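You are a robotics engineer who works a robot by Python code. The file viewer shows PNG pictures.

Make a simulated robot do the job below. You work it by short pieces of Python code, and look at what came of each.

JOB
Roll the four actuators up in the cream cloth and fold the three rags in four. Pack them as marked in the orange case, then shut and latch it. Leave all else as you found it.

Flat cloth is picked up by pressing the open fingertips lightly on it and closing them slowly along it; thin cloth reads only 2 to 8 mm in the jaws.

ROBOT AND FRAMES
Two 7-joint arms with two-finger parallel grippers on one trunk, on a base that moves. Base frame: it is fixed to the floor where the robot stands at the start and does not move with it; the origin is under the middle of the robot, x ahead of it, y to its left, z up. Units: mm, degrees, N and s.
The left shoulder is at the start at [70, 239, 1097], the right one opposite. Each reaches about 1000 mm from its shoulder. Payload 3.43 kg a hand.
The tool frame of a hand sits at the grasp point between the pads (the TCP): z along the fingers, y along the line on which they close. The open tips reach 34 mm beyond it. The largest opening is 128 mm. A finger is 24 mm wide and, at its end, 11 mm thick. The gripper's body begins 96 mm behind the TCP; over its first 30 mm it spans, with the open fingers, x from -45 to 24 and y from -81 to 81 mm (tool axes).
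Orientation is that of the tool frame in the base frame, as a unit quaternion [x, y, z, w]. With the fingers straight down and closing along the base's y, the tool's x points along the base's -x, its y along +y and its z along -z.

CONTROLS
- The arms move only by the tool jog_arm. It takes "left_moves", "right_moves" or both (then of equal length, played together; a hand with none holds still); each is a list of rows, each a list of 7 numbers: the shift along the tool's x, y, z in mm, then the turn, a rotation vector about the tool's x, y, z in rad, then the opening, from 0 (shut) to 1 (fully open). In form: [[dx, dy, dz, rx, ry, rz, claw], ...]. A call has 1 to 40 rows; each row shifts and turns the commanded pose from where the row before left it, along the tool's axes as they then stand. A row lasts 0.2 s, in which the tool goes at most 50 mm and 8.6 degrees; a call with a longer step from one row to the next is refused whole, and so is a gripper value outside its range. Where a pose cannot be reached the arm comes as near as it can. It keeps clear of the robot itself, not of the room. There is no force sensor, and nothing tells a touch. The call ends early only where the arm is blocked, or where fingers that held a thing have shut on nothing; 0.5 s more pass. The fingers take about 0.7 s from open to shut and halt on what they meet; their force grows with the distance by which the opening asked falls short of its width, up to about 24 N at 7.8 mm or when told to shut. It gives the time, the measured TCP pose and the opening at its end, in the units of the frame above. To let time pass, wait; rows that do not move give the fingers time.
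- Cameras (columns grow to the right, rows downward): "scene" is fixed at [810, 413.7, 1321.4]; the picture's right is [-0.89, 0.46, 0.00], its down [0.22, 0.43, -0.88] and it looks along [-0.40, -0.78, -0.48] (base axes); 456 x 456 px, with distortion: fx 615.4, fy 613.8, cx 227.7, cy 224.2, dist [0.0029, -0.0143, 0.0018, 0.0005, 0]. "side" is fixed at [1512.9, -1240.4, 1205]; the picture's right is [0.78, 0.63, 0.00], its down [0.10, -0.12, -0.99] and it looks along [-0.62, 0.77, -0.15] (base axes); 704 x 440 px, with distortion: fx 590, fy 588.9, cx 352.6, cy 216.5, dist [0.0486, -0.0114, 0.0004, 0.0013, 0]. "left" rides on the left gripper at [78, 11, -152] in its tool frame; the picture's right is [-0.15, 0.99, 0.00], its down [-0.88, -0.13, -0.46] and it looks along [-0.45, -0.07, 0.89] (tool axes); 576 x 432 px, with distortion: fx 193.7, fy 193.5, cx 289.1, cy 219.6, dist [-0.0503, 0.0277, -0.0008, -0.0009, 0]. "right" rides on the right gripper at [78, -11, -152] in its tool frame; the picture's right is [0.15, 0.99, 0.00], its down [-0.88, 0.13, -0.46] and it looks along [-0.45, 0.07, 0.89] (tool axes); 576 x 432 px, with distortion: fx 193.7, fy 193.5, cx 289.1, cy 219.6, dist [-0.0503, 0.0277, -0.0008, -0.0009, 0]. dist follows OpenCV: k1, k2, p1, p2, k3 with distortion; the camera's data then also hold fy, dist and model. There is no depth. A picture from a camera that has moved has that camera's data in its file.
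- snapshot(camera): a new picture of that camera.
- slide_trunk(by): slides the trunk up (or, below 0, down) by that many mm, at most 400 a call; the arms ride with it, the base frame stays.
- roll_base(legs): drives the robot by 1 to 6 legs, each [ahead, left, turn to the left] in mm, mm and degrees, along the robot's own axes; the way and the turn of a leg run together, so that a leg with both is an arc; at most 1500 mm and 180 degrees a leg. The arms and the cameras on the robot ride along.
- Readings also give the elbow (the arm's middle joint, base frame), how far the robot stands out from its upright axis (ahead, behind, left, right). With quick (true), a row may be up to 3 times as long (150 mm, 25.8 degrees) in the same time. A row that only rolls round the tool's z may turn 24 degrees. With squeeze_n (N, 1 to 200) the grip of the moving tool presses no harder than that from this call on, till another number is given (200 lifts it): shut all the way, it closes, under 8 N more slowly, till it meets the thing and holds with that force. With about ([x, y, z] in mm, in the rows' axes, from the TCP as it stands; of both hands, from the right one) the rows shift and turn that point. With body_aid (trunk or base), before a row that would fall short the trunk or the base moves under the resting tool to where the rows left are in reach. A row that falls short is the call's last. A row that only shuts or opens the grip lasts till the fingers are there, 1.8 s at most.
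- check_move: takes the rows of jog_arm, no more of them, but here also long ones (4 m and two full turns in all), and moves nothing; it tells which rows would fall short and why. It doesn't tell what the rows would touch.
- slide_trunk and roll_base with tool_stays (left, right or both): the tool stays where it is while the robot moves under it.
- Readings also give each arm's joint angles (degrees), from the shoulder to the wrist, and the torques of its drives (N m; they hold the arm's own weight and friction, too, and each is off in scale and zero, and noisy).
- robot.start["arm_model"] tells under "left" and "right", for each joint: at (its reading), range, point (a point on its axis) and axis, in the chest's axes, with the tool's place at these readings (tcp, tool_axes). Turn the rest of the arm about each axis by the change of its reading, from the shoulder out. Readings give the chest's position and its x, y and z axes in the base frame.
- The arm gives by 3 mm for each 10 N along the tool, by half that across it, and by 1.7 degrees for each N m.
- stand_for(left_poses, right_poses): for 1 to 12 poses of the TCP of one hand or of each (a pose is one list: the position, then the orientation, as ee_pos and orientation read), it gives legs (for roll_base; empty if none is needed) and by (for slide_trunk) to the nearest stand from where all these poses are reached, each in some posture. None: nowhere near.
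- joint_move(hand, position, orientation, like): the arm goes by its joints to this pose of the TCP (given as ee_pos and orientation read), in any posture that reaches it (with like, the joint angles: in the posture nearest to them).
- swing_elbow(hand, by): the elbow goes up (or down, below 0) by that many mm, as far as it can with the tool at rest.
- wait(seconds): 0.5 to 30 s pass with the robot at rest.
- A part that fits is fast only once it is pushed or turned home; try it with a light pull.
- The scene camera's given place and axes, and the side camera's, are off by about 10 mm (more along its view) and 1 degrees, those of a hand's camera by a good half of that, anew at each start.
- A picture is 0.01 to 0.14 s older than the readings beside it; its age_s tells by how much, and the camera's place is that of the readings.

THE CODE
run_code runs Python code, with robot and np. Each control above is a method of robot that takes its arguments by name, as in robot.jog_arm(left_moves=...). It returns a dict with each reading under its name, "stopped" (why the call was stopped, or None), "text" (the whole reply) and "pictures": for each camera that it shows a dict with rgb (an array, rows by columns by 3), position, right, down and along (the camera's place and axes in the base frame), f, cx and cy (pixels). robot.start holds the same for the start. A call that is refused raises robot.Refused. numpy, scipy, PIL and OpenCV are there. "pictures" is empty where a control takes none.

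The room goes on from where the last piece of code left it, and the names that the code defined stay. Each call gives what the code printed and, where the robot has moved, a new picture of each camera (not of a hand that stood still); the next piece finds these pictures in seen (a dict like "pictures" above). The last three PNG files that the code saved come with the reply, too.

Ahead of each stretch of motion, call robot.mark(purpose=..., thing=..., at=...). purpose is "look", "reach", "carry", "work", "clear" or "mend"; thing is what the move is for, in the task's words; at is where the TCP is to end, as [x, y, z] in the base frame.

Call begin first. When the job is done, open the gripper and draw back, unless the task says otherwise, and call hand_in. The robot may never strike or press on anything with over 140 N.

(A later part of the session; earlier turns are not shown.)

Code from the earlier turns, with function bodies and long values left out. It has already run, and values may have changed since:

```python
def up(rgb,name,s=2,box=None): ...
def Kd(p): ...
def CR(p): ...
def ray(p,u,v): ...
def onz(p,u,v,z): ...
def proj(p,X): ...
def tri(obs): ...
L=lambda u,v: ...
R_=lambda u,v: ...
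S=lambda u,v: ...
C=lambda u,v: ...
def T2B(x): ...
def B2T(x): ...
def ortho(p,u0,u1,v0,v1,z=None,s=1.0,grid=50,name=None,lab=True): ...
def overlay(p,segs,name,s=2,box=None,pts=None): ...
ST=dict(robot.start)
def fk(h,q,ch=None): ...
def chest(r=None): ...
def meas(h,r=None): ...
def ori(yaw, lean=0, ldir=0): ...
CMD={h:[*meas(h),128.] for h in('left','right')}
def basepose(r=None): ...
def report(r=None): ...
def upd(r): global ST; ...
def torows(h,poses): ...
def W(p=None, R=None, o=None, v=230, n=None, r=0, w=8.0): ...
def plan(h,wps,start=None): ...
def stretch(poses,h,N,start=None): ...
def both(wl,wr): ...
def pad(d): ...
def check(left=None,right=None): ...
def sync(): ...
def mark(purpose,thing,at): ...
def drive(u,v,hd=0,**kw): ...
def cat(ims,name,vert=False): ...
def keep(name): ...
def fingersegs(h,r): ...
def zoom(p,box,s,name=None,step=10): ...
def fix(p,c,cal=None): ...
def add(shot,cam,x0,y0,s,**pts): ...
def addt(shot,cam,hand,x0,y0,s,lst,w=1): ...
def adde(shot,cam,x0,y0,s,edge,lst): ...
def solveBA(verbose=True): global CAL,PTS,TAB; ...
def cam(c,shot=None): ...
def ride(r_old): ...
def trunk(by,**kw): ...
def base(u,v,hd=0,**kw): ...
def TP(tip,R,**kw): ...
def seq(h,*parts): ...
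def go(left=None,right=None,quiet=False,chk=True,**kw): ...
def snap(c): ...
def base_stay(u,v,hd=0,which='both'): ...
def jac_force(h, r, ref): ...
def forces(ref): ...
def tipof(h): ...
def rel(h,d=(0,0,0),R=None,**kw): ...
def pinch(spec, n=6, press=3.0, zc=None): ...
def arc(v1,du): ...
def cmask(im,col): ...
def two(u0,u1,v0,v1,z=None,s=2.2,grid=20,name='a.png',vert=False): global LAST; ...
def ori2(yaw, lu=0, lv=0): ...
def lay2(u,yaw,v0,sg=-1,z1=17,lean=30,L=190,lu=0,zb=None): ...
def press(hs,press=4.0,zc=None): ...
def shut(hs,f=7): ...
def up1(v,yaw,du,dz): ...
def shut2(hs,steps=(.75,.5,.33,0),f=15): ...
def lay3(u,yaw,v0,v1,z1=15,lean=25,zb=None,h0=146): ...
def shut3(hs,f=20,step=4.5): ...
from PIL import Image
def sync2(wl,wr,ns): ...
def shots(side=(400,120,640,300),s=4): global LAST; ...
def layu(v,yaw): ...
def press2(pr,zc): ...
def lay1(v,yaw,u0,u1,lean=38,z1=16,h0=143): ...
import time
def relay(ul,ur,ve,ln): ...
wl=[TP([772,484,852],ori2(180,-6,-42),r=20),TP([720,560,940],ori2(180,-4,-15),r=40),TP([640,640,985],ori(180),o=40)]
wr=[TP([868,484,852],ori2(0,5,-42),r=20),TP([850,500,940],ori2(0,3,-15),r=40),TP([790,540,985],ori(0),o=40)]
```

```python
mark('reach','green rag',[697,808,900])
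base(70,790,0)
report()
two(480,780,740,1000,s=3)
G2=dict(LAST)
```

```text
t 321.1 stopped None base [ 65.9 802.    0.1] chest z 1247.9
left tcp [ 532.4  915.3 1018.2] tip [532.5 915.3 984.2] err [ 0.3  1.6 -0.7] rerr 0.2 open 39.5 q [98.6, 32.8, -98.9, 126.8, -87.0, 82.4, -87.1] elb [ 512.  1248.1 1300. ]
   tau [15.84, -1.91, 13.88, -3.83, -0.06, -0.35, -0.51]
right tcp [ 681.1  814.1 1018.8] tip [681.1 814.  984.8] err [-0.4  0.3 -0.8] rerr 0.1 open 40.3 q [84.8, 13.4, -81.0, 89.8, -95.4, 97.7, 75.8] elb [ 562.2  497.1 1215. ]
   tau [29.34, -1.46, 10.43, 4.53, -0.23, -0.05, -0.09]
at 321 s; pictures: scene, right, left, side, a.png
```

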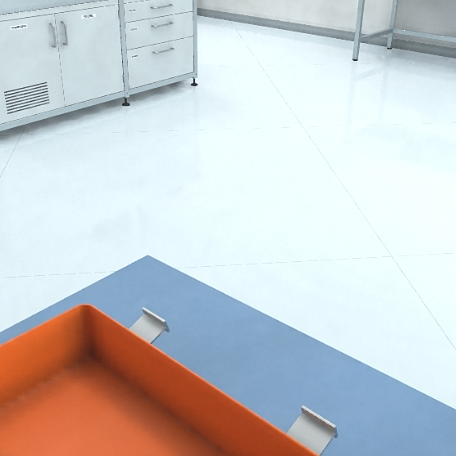

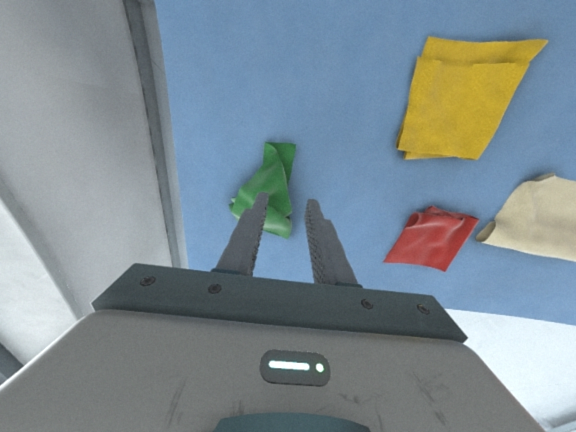

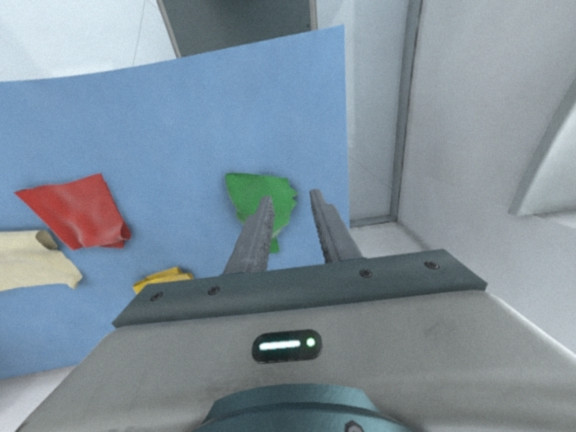

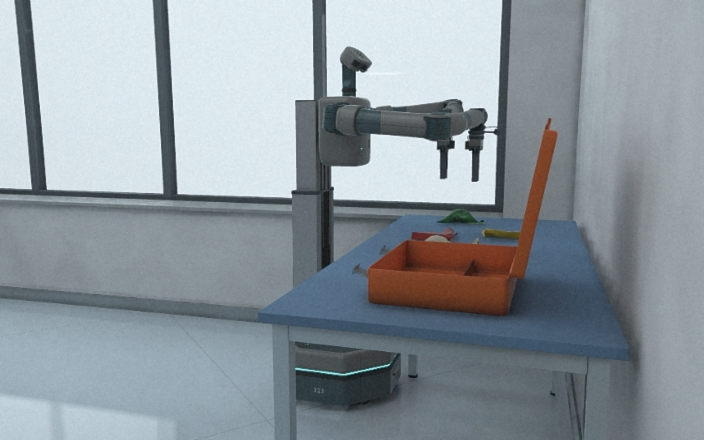

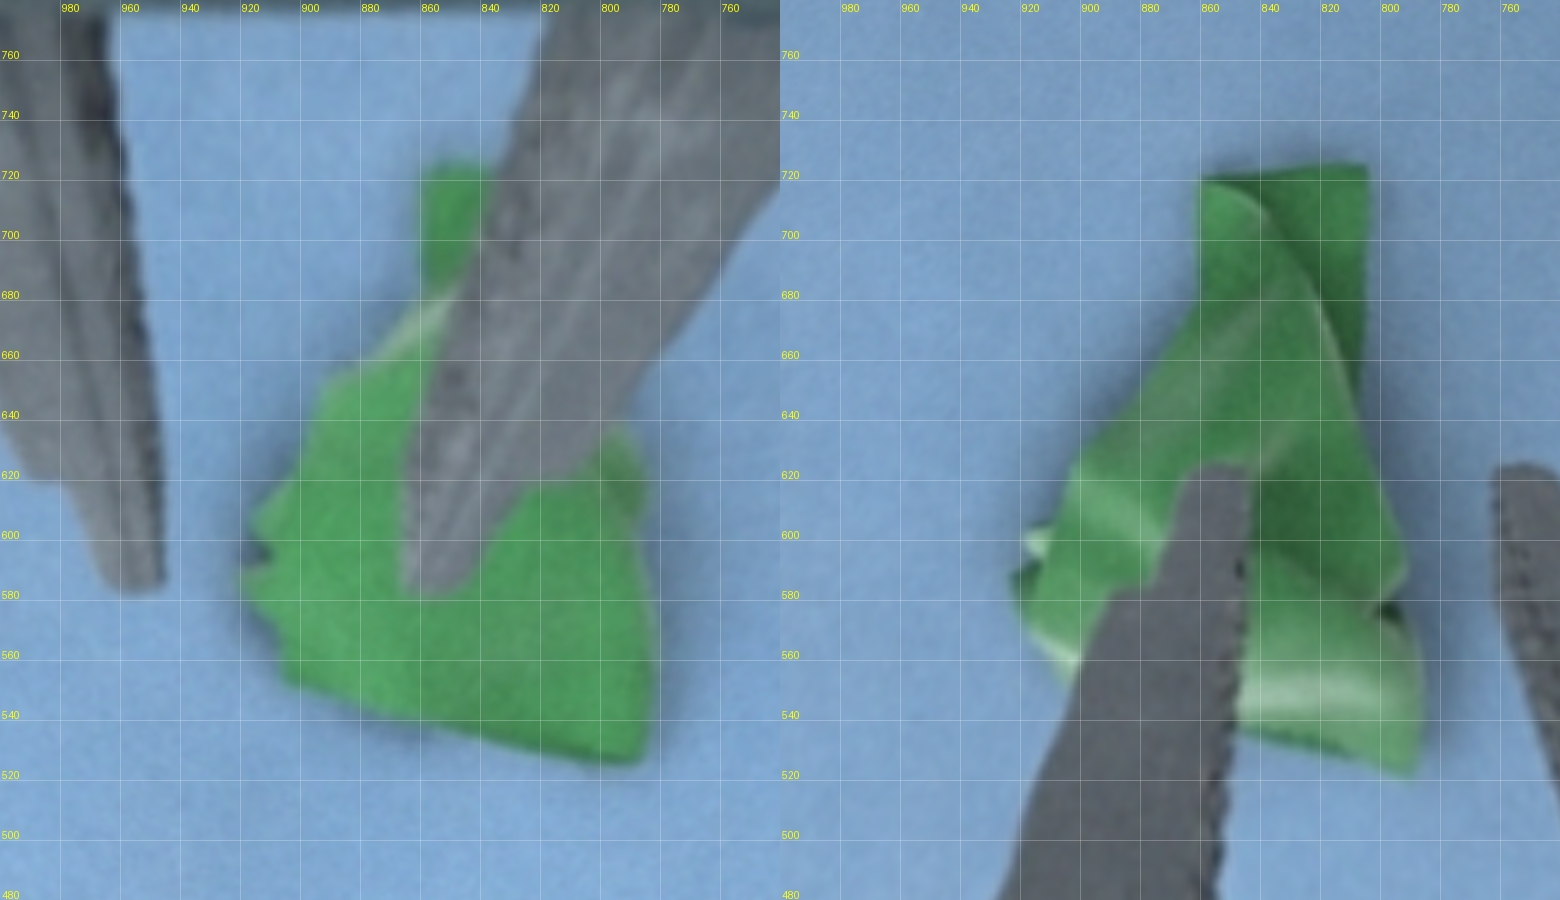

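```python
mark('reach','green rag',[698,807,836])
wr=[TP([698,805,850],ori(88),o=39,r=20),TP([698,807,806],ori(90),v=100)]
wl=[TP([500,930,985],ori(180),o=40)]
go(right=plan('right',wr))
REF=dict(ST)
two(620,760,760,900,s=5)
```

```text
t 324.7 stopped None base [ 65.9 801.8   0.1] chest z 1247.9
left tcp [ 532.9  914.2 1018. ] tip [533.  914.3 984. ] err [ 0.9  0.5 -0.9] rerr 0.3 open 39.5 q [98.6, 32.8, -99.0, 126.7, -87.0, 82.4, -87.1] elb [ 512.  1248.1 1300. ]
   tau [16.22, -2.12, 14.31, -3.65, 0.07, -0.3, -0.49]
right tcp [697.8 805.5 839.2] tip [697.8 805.4 805.2] err [-0.2 -1.5 -0.8] rerr 0.1 open 40.3 q [74.7, 12.4, -92.8, 80.8, -104.1, 81.7, -20.1] elb [ 549.7  503.4 1134. ]
   tau [28.69, -1.57, 10.33, 5.58, -0.12, -0.13, -0.09]
at 325 s; pictures: scene, right, side, a.png
```

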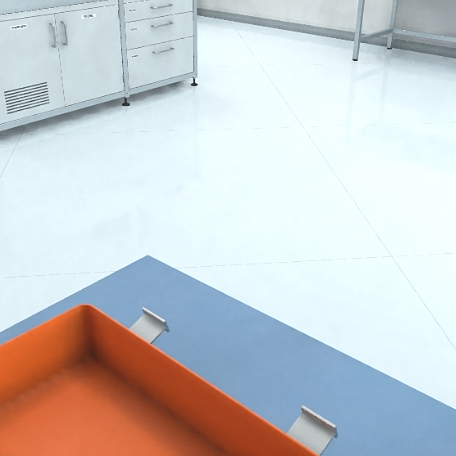

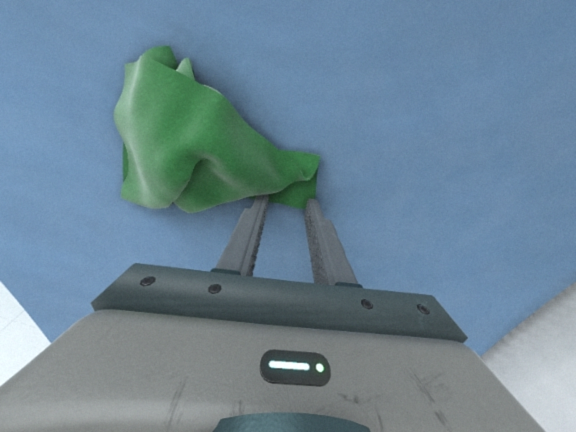

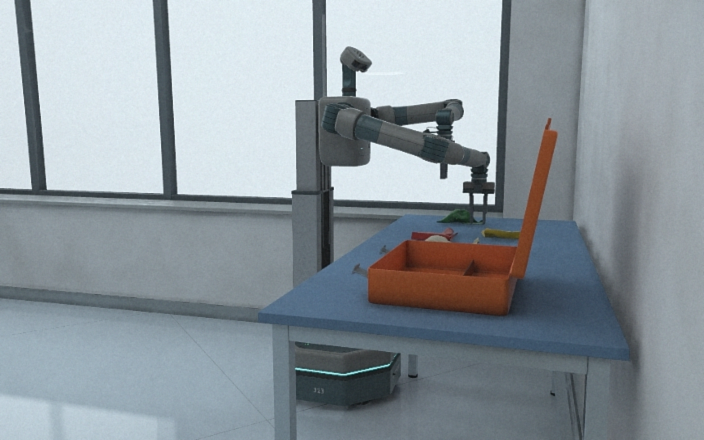

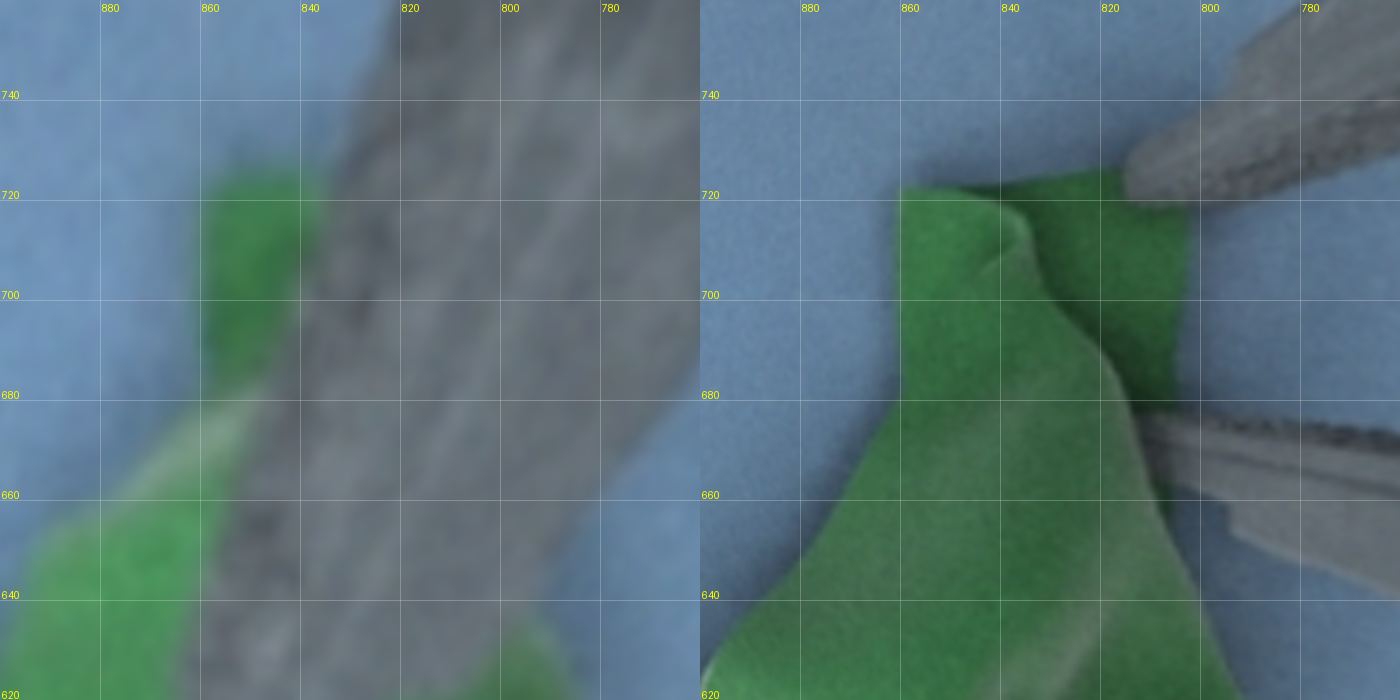

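```python
go(right=plan('right',[TP([697,811,804],ori(90),n=1),TP([697,811,801.8-6.5+.8],ori(90),n=2)]),quiet=True); forces(REF)
shut3(['right']); forces(REF)
two(620,760,760,900,s=5)
```

```text
F {'left': [-0.3, 0.2, 1.3], 'right': [-0.4, -0.7, 14.1]}
t 329.2 stopped None base [ 65.8 801.9   0.1] chest z 1248.0
left tcp [ 532.4  914.3 1018.3] tip [532.4 914.4 984.3] err [ 0.3  0.6 -0.6] rerr 0.3 open 39.5 q [98.6, 32.8, -99.0, 126.6, -87.0, 82.4, -87.3] elb [ 512.  1248.1 1300. ]
   tau [16.18, -2.01, 13.84, -3.79, -0.07, -0.31, -0.45]
right tcp [697.7 811.1 835.8] tip [697.8 811.3 801.8] err [0.7 0.1 5.7] rerr 0.4 open 2.7 q [74.3, 11.8, -92.8, 80.0, -104.4, 81.1, -20.3] elb [ 549.4  507.9 1131. ]
   tau [20.95, -0.45, 5.72, 4.48, -0.43, 0.12, -0.08]
F {'left': [-0.5, 0.0, 1.1], 'right': [-0.5, 0.9, 13.6]}
at 329 s; pictures: scene, right, side, a.png
```

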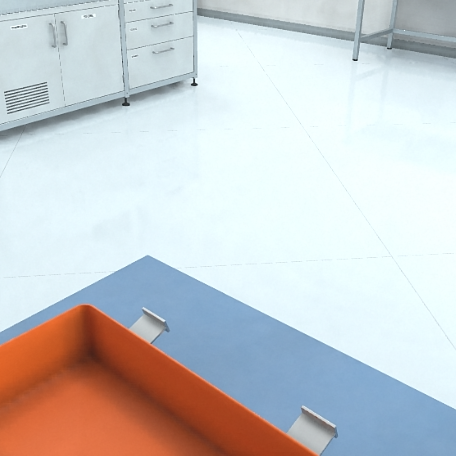

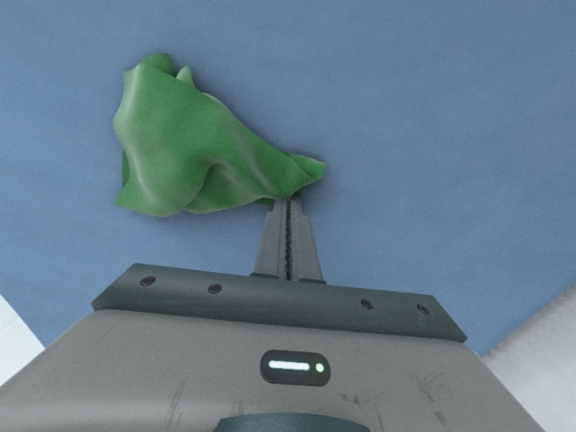

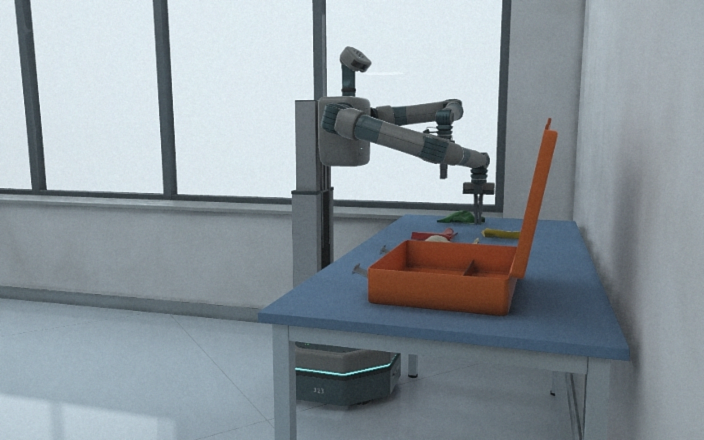

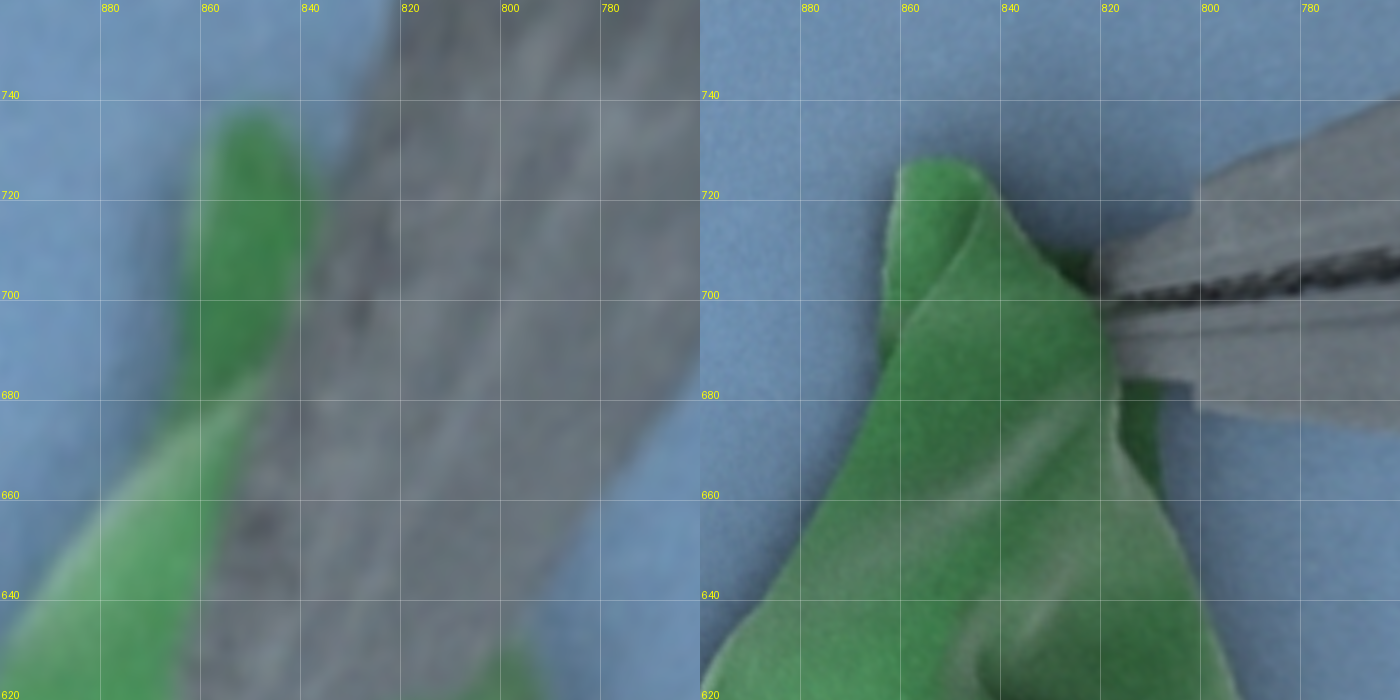

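```python
mark('work','green rag',[620,715,1250])
go(right=plan('right',[TP([690,790,880],ori(90),v=150,r=40),TP([620,715,1215],ori(90),v=220)]))
shots(side=(400,100,520,250),s=6)
```

```text
t 332.1 stopped None base [ 65.9 801.8   0.1] chest z 1247.7
left tcp [ 533.3  913.8 1018. ] tip [533.3 913.9 984. ] err [ 1.2  0.1 -0.9] rerr 0.3 open 39.5 q [98.6, 32.8, -98.9, 126.6, -86.9, 82.4, -87.2] elb [ 512.  1248.1 1300. ]
   tau [16.78, -2.39, 14.31, -4.08, -0.01, -0.34, -0.38]
right tcp [ 619.9  714.1 1248.4] tip [ 620.   714.  1214.4] err [-0.1 -0.9 -0.6] rerr 0.1 open 2.7 q [113.5, 26.3, -85.4, 98.8, -66.7, 101.1, -14.3] elb [ 503.7  403.4 1410. ]
   tau [25.33, -2.15, 10.02, 0.79, -0.11, 0.02, -0.02]
at 332 s; pictures: scene, right, side, a.png, s.png
```

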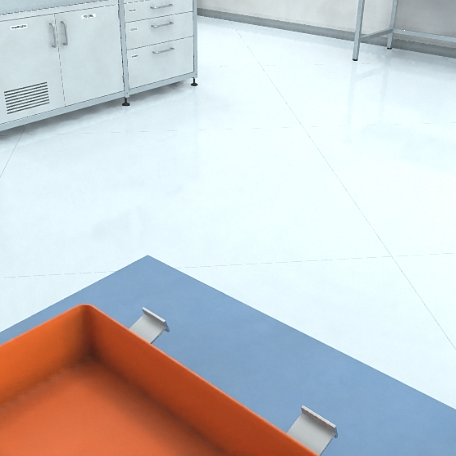

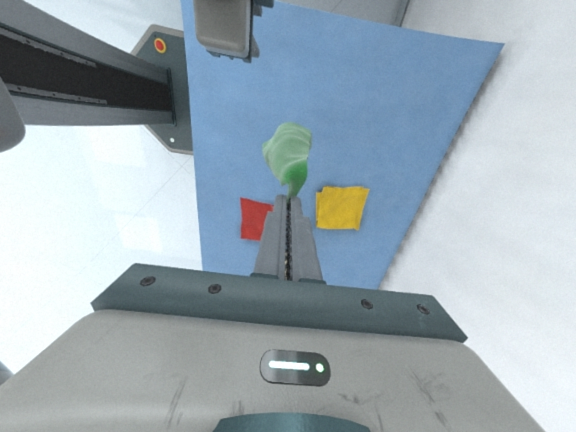

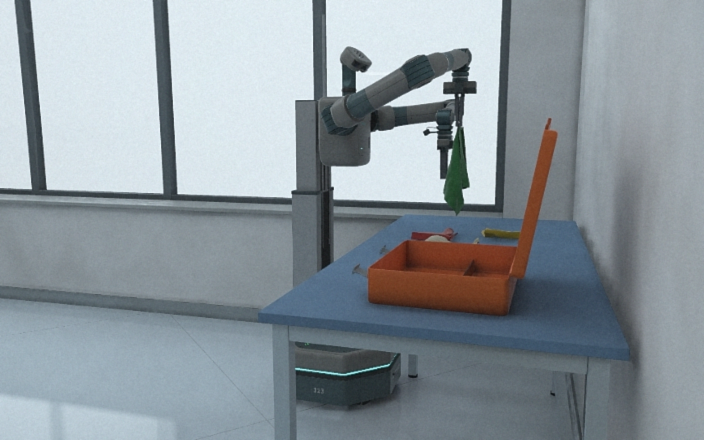

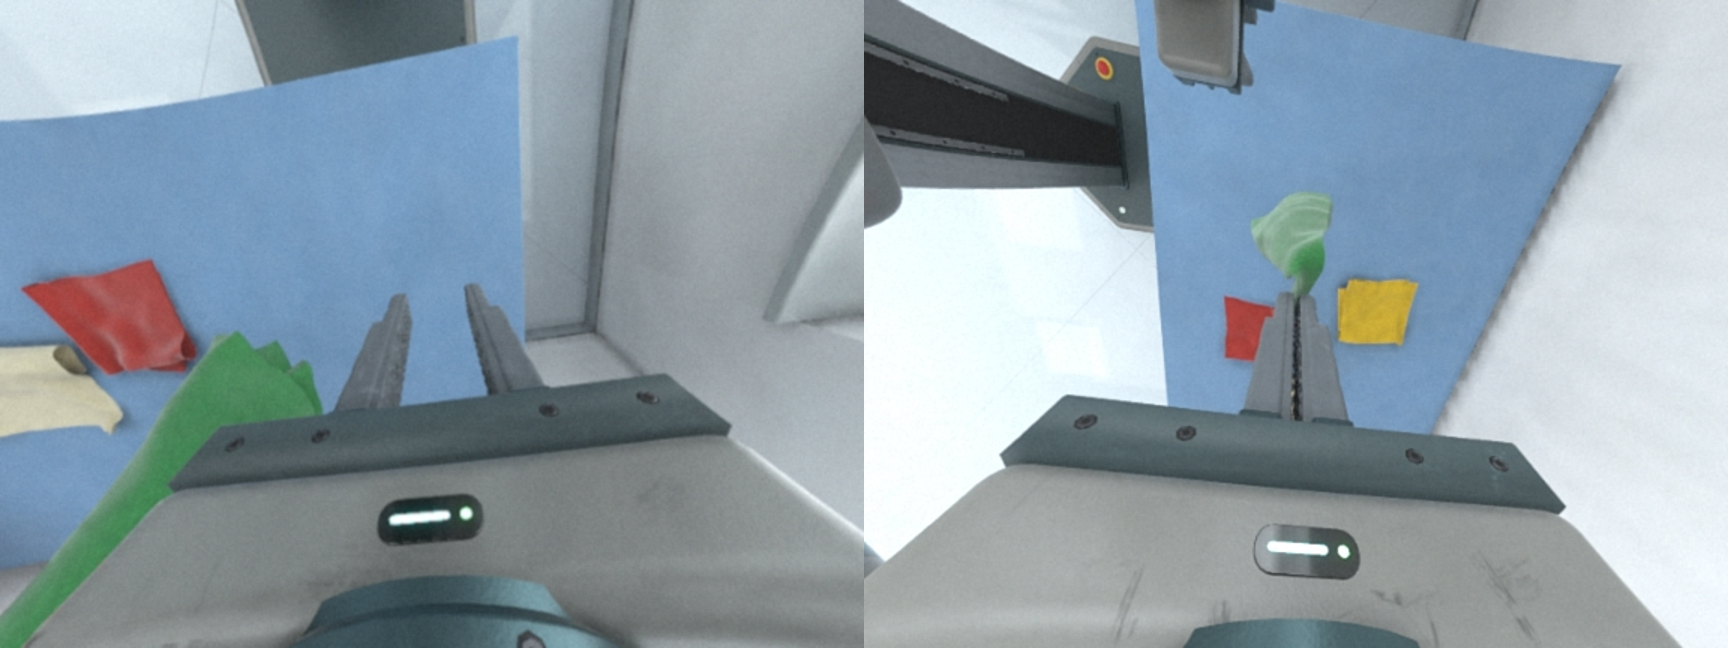

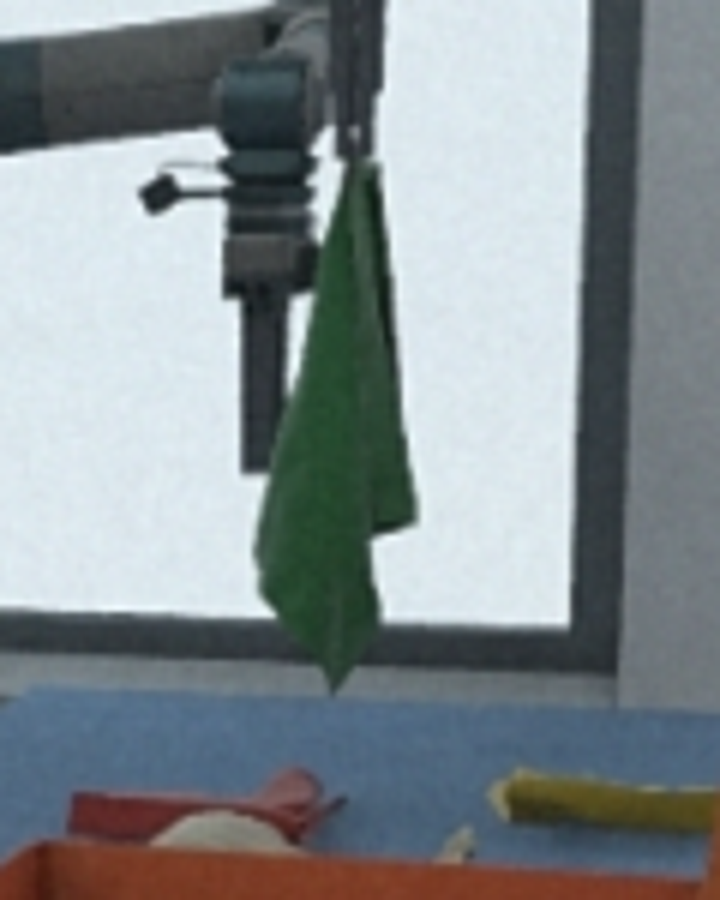

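```python
cat([zoom(LAST['left'],(90,205,230,330),6),zoom(LAST['right'],(250,110,330,210),8)],'a.png')
ims=[snap('side')['rgb'].astype(float) for i in range(6)]
m=np.mean(ims,0)[115:225,425:490]
m=np.clip((m/110.)**0.8*255,0,255).astype(np.uint8)
Image.fromarray(m).resize((65*9,110*9),Image.BICUBIC).save('s.png')
```

```text
at 335 s; pictures: a.png, s.png
```

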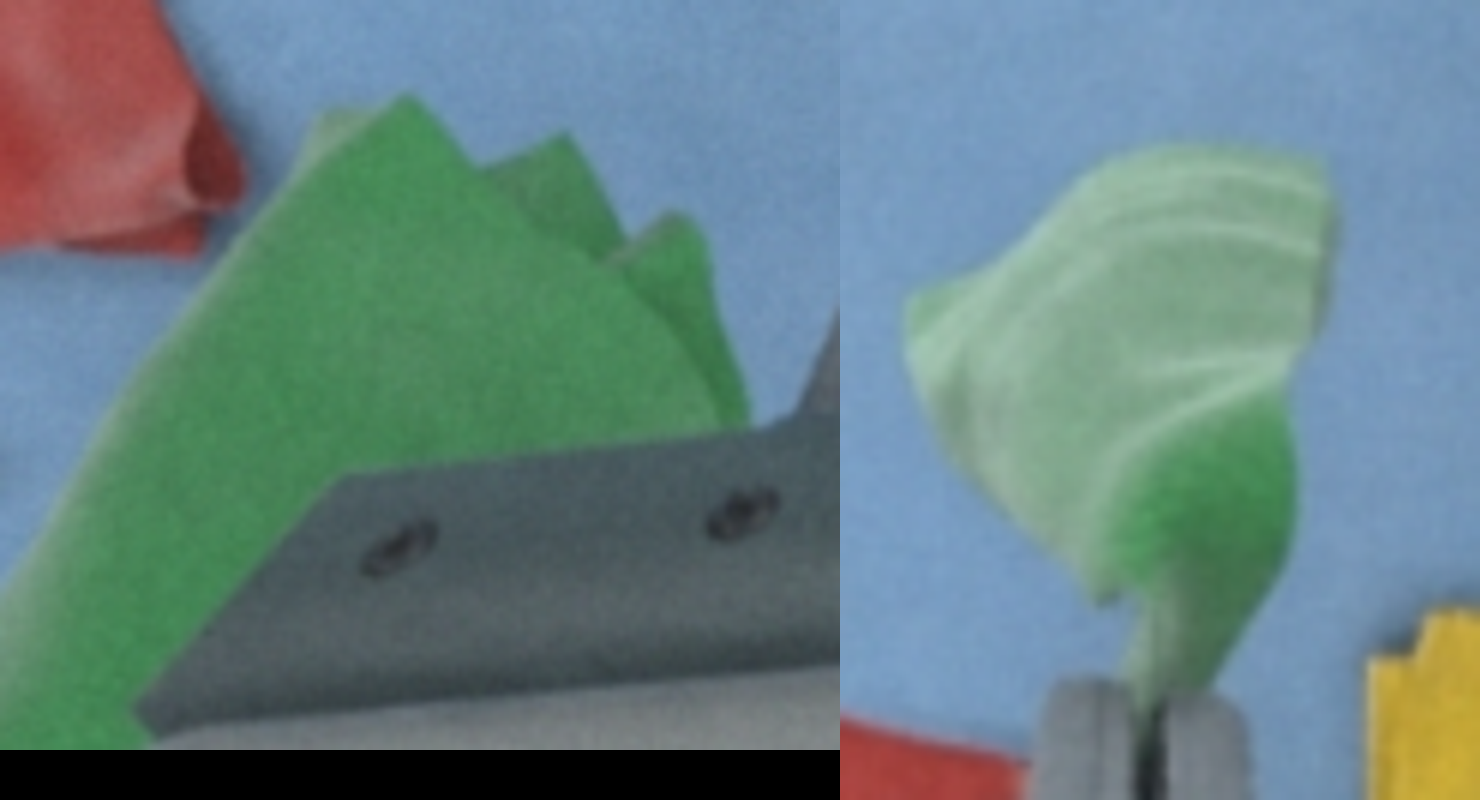

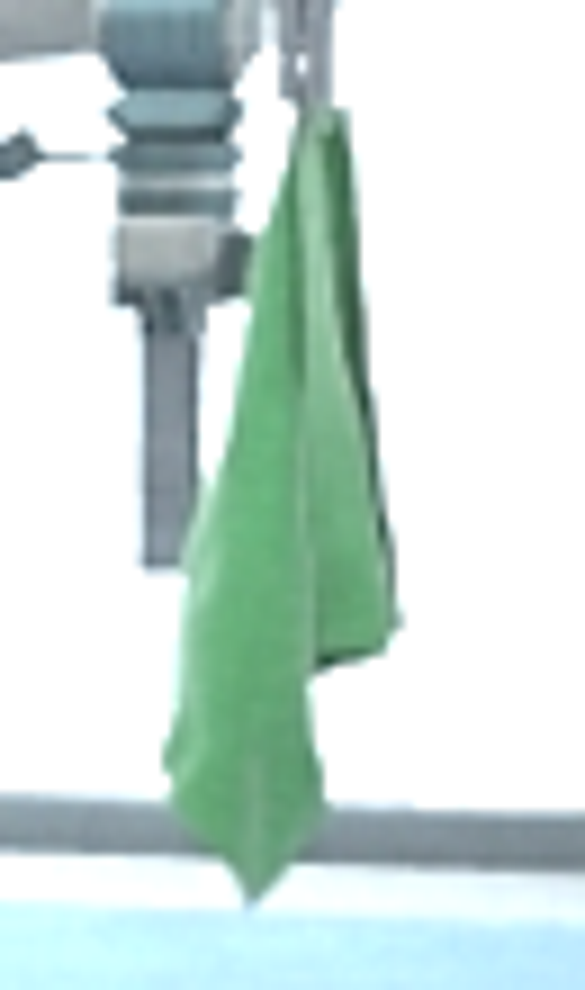

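```python
H={c:snap(c) for c in('left','right','side')}
cat([zoom(H['left'],(90,205,230,330),6),zoom(H['right'],(250,110,330,210),8)],'a.png')
zoom(H['side'],(425,115,490,225),9,'s.png')
Lp=lambda x,y:(H['left'],90+x/6-.5,205+y/6-.5)
Rp=lambda x,y:(H['right'],250+(x-840)/8-.5,110+y/8-.5)
Sp=lambda x,y:(H['side'],425+x/9-.5,115+y/9-.5)
def T3(*o):
    X,e=tri(o); print(B2T(X).round(),e)
for r in[(905,310),(1100,600),(1330,165)]:
    for l in[(408,95),(565,133),(675,212),(330,110)]:
        print(r,l,end=' ');T3(Rp(*r),Lp(*l))
for s in[(165,765),(252,903),(400,620),(325,800)]:
    for l in[(408,95),(565,133),(675,212),(330,110)]:
        print(s,l,end=' ');T3(Sp(*s),Lp(*l))
```

```text
(905, 310) (408, 95) [549. 726. 940.] [1.2, 1.2]
(905, 310) (565, 133) [559. 736. 928.] [15.4, 15.4]
(905, 310) (675, 212) [569. 753. 949.] [30.3, 30.3]
(905, 310) (330, 110) [547. 725. 958.] [6.3, 6.3]
(1100, 600) (408, 95) [613. 597. 784.] [6.4, 6.4]
(1100, 600) (565, 133) [632. 610. 759.] [21.5, 21.5]
(1100, 600) (675, 212) [639. 653. 818.] [45.4, 45.4]
(1100, 600) (330, 110) [605. 606. 823.] [14.3, 14.3]
(1330, 165) (408, 95) [599. 763. 968.] [62.5, 62.5]
(1330, 165) (565, 133) [620. 759. 916.] [49.3, 49.3]
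(1330, 165) (675, 212) [641. 762. 891.] [31.5, 31.5]
(1330, 165) (330, 110) [593. 764. 991.] [64.8, 64.8]
(165, 765) (408, 95) [563. 700. 911.] [4.0, 4.0]
(165, 765) (565, 133) [569. 736. 910.] [7.1, 7.1]
(165, 765) (675, 212) [578. 760. 914.] [21.4, 21.4]
(165, 765) (330, 110) [565. 680. 914.] [5.4, 5.4]
(252, 903) (408, 95) [599. 650. 853.] [16.4, 16.4]
(252, 903) (565, 133) [606. 693. 850.] [2.9, 2.9]
(252, 903) (675, 212) [619. 722. 853.] [14.8, 14.8]
(252, 903) (330, 110) [600. 626. 856.] [18.0, 18.0]
(400, 620) (408, 95) [606. 736. 962.] [63.1, 63.1]
(400, 620) (565, 133) [614. 764. 958.] [54.0, 54.0]
(400, 620) (675, 212) [625. 780. 957.] [41.5, 41.5]
(400, 620) (330, 110) [607. 719. 963.] [63.9, 63.9]
(325, 800) (408, 95) [606. 681. 891.] [37.3, 37.3]
(325, 800) (565, 133) [614. 719. 888.] [25.4, 25.4]
(325, 800) (675, 212) [626. 742. 890.] [9.6, 9.6]
(325, 800) (330, 110) [607. 659. 894.] [38.6, 38.6]
at 336 s; pictures: a.png, s.png
```

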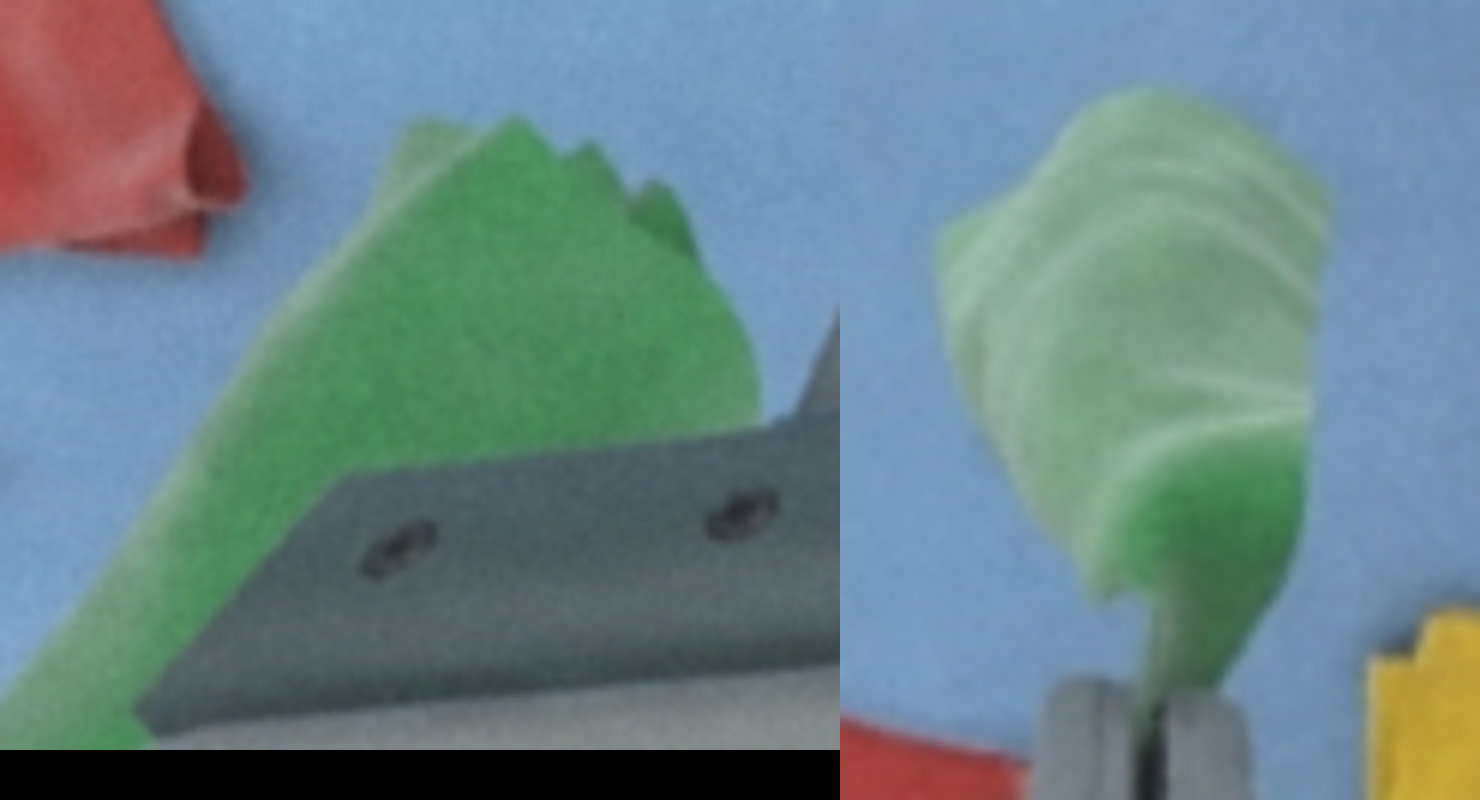

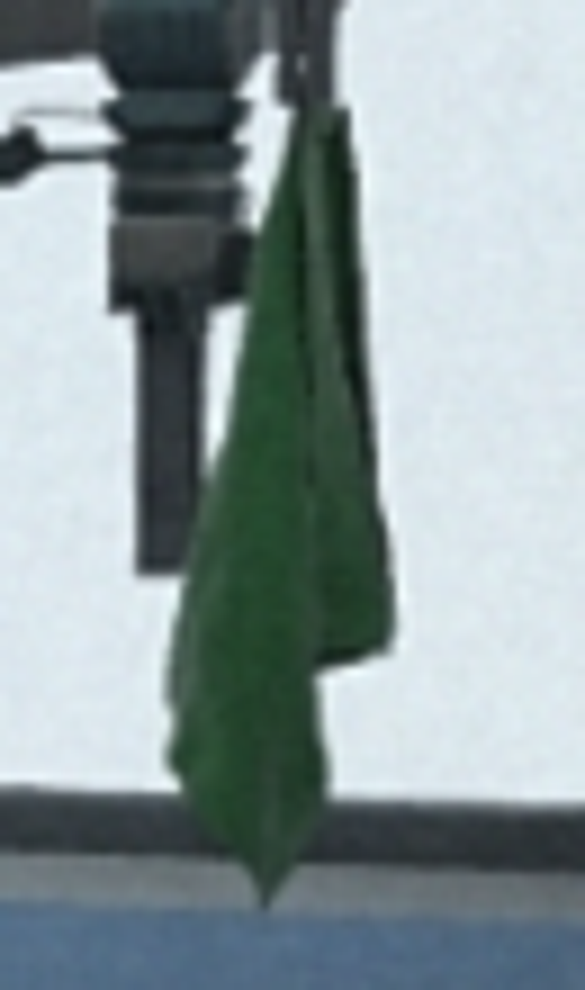

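```python
time.sleep(2)
H={c:snap(c) for c in('left','right','side')}
cat([zoom(H['left'],(90,205,230,330),6),zoom(H['right'],(250,110,330,210),8)],'a.png')
m=H['side']['rgb'][115:225,425:490].astype(float)
Image.fromarray(np.clip((m/120.)**0.8*255,0,255).astype(np.uint8)).resize((65*9,110*9),Image.BICUBIC).save('s.png')
```

```text
at 336 s; pictures: a.png, s.png
```

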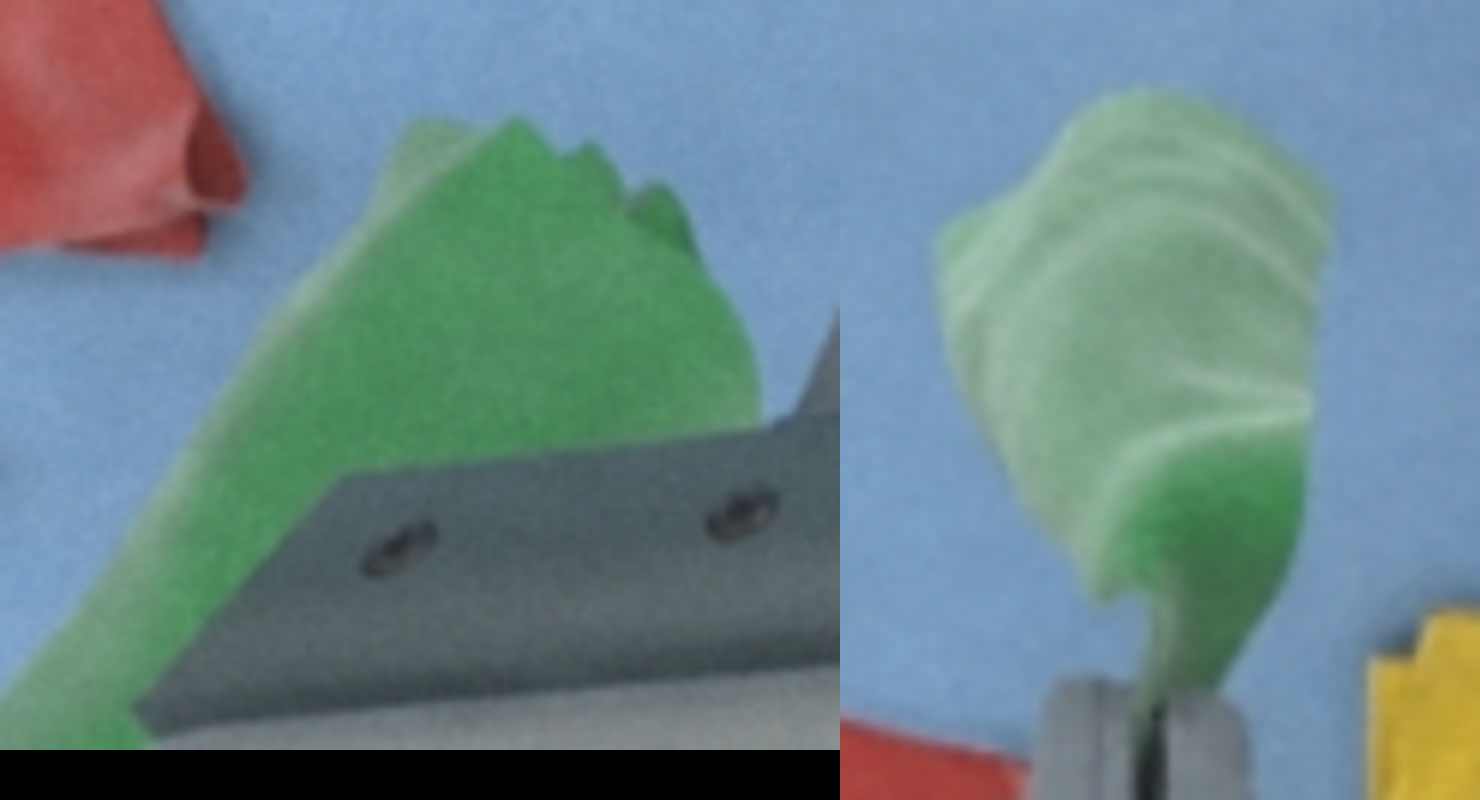

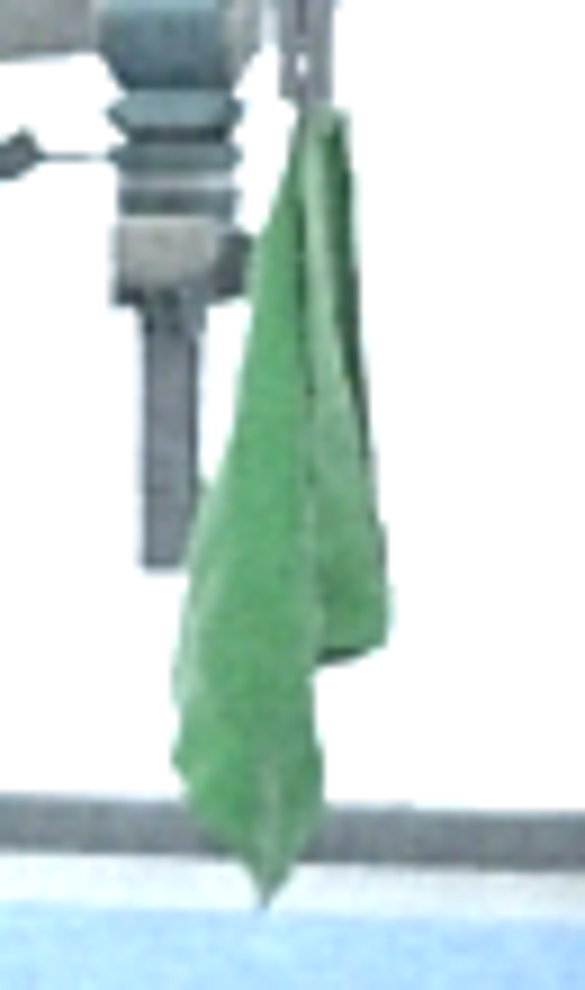

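```python
T3(Rp(940,235),Lp(515,118)); T3(Rp(940,235),Sp(175,690)); T3(Sp(175,690),Lp(515,118)); T3(Sp(175,765),Lp(420,122)); T3(Sp(265,908),Lp(590,143))
T3(Rp(1330,200),Sp(390,645)); T3(Rp(1140,88),Lp(760,390)); T3(Rp(1030,180),Lp(640,230)); T3(Lp(660,183),Sp(322,800))
# show epipolar lines of the left picture's E1 edge in the right one
for (x,y) in[(515,118),(400,205),(270,330),(130,540),(20,680)]:
    o,r=ray(*Lp(x,y)); print((x,y),[B2T(o+r*t).round().tolist() for t in(230,270,310,350)])
```

```text
[558. 747. 940.] [0.4, 0.4]
[561. 748. 942.] [2.9, 2.9]
[561. 748. 941.] [3.5, 3.5]
[569. 700. 912.] [2.4, 2.4]
[612. 698. 847.] [2.6, 2.6]
[660. 774. 964.] [0.5, 0.5]
[611. 797. 978.] [5.3, 5.3]
[584. 768. 950.] [3.4, 3.4]
[621. 741. 888.] [13.7, 13.7]
(515, 118) [[532.0, 792.0, 1001.0], [545.0, 770.0, 971.0], [557.0, 747.0, 940.0], [570.0, 724.0, 910.0]]
(400, 205) [[538.0, 778.0, 1016.0], [552.0, 752.0, 988.0], [566.0, 727.0, 960.0], [580.0, 702.0, 933.0]]
(270, 330) [[547.0, 764.0, 1035.0], [562.0, 736.0, 1010.0], [578.0, 709.0, 986.0], [593.0, 681.0, 961.0]]
(130, 540) [[563.0, 754.0, 1060.0], [581.0, 724.0, 1040.0], [599.0, 695.0, 1020.0], [617.0, 665.0, 1000.0]]
(20, 680) [[570.0, 748.0, 1076.0], [589.0, 718.0, 1058.0], [609.0, 688.0, 1041.0], [628.0, 658.0, 1024.0]]
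at 336 s; pictures: none, as the robot has not moved
```

```python
RL=ori(-36,65,144)
print(RL.as_matrix().round(2))
mark('reach','green rag',[640,810,975])
wr=[TP([665,715,1215],ori(15),n=None,w=5)]
wl=[TP([618,826,985],RL,o=36,w=8)]
d=both(wl,wr)
go(**d)
robot.wait(seconds=1.5)
H={c:snap(c) for c in('left','right','side')}
cat([Image.fromarray(H[c]['rgb']).resize((864,648),Image.BICUBIC) for c in('left','right')],'a.png')
def sidez(box,s,name='s.png',p=None,g=120.):
    p=p or H['side']; m=p['rgb'][box[1]:box[3],box[0]:box[2]].astype(float)
    Image.fromarray(np.clip((m/g)**0.8*255,0,255).astype(np.uint8)).resize((m.shape[1]*s,m.shape[0]*s),Image.BICUBIC).save(name)
sidez((410,115,510,225),9)
```

```text
[[ 0.3 -0.6  0.7]
 [-0.2 -0.8 -0.5]
 [ 0.9  0.  -0.4]]
t 340.6 stopped None base [ 65.9 801.8   0.1] chest z 1248.4
left tcp [593.6 845.4 998.6] tip [618.4 827.3 984. ] err [ 0.5  1.3 -0.8] rerr 0.6 open 36.5 q [20.7, 24.9, -38.2, 141.8, -163.7, 75.1, 23.7] elb [ 302.4 1205.3  886. ]
   tau [9.21, 1.6, 8.23, 0.95, -0.33, -0.94, -0.4]
right tcp [ 664.   713.4 1248.2] tip [ 664.   713.4 1214.2] err [-1.  -1.6 -0.8] rerr 0.1 open 2.7 q [118.8, 23.9, -96.5, 90.0, -63.9, 95.4, 50.8] elb [ 496.7  420.4 1440. ]
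   tau [25.89, -2.14, 9.59, 0.03, -0.23, -0.02, -0.08]
at 342 s; pictures: scene, right, left, side, a.png, s.png
```

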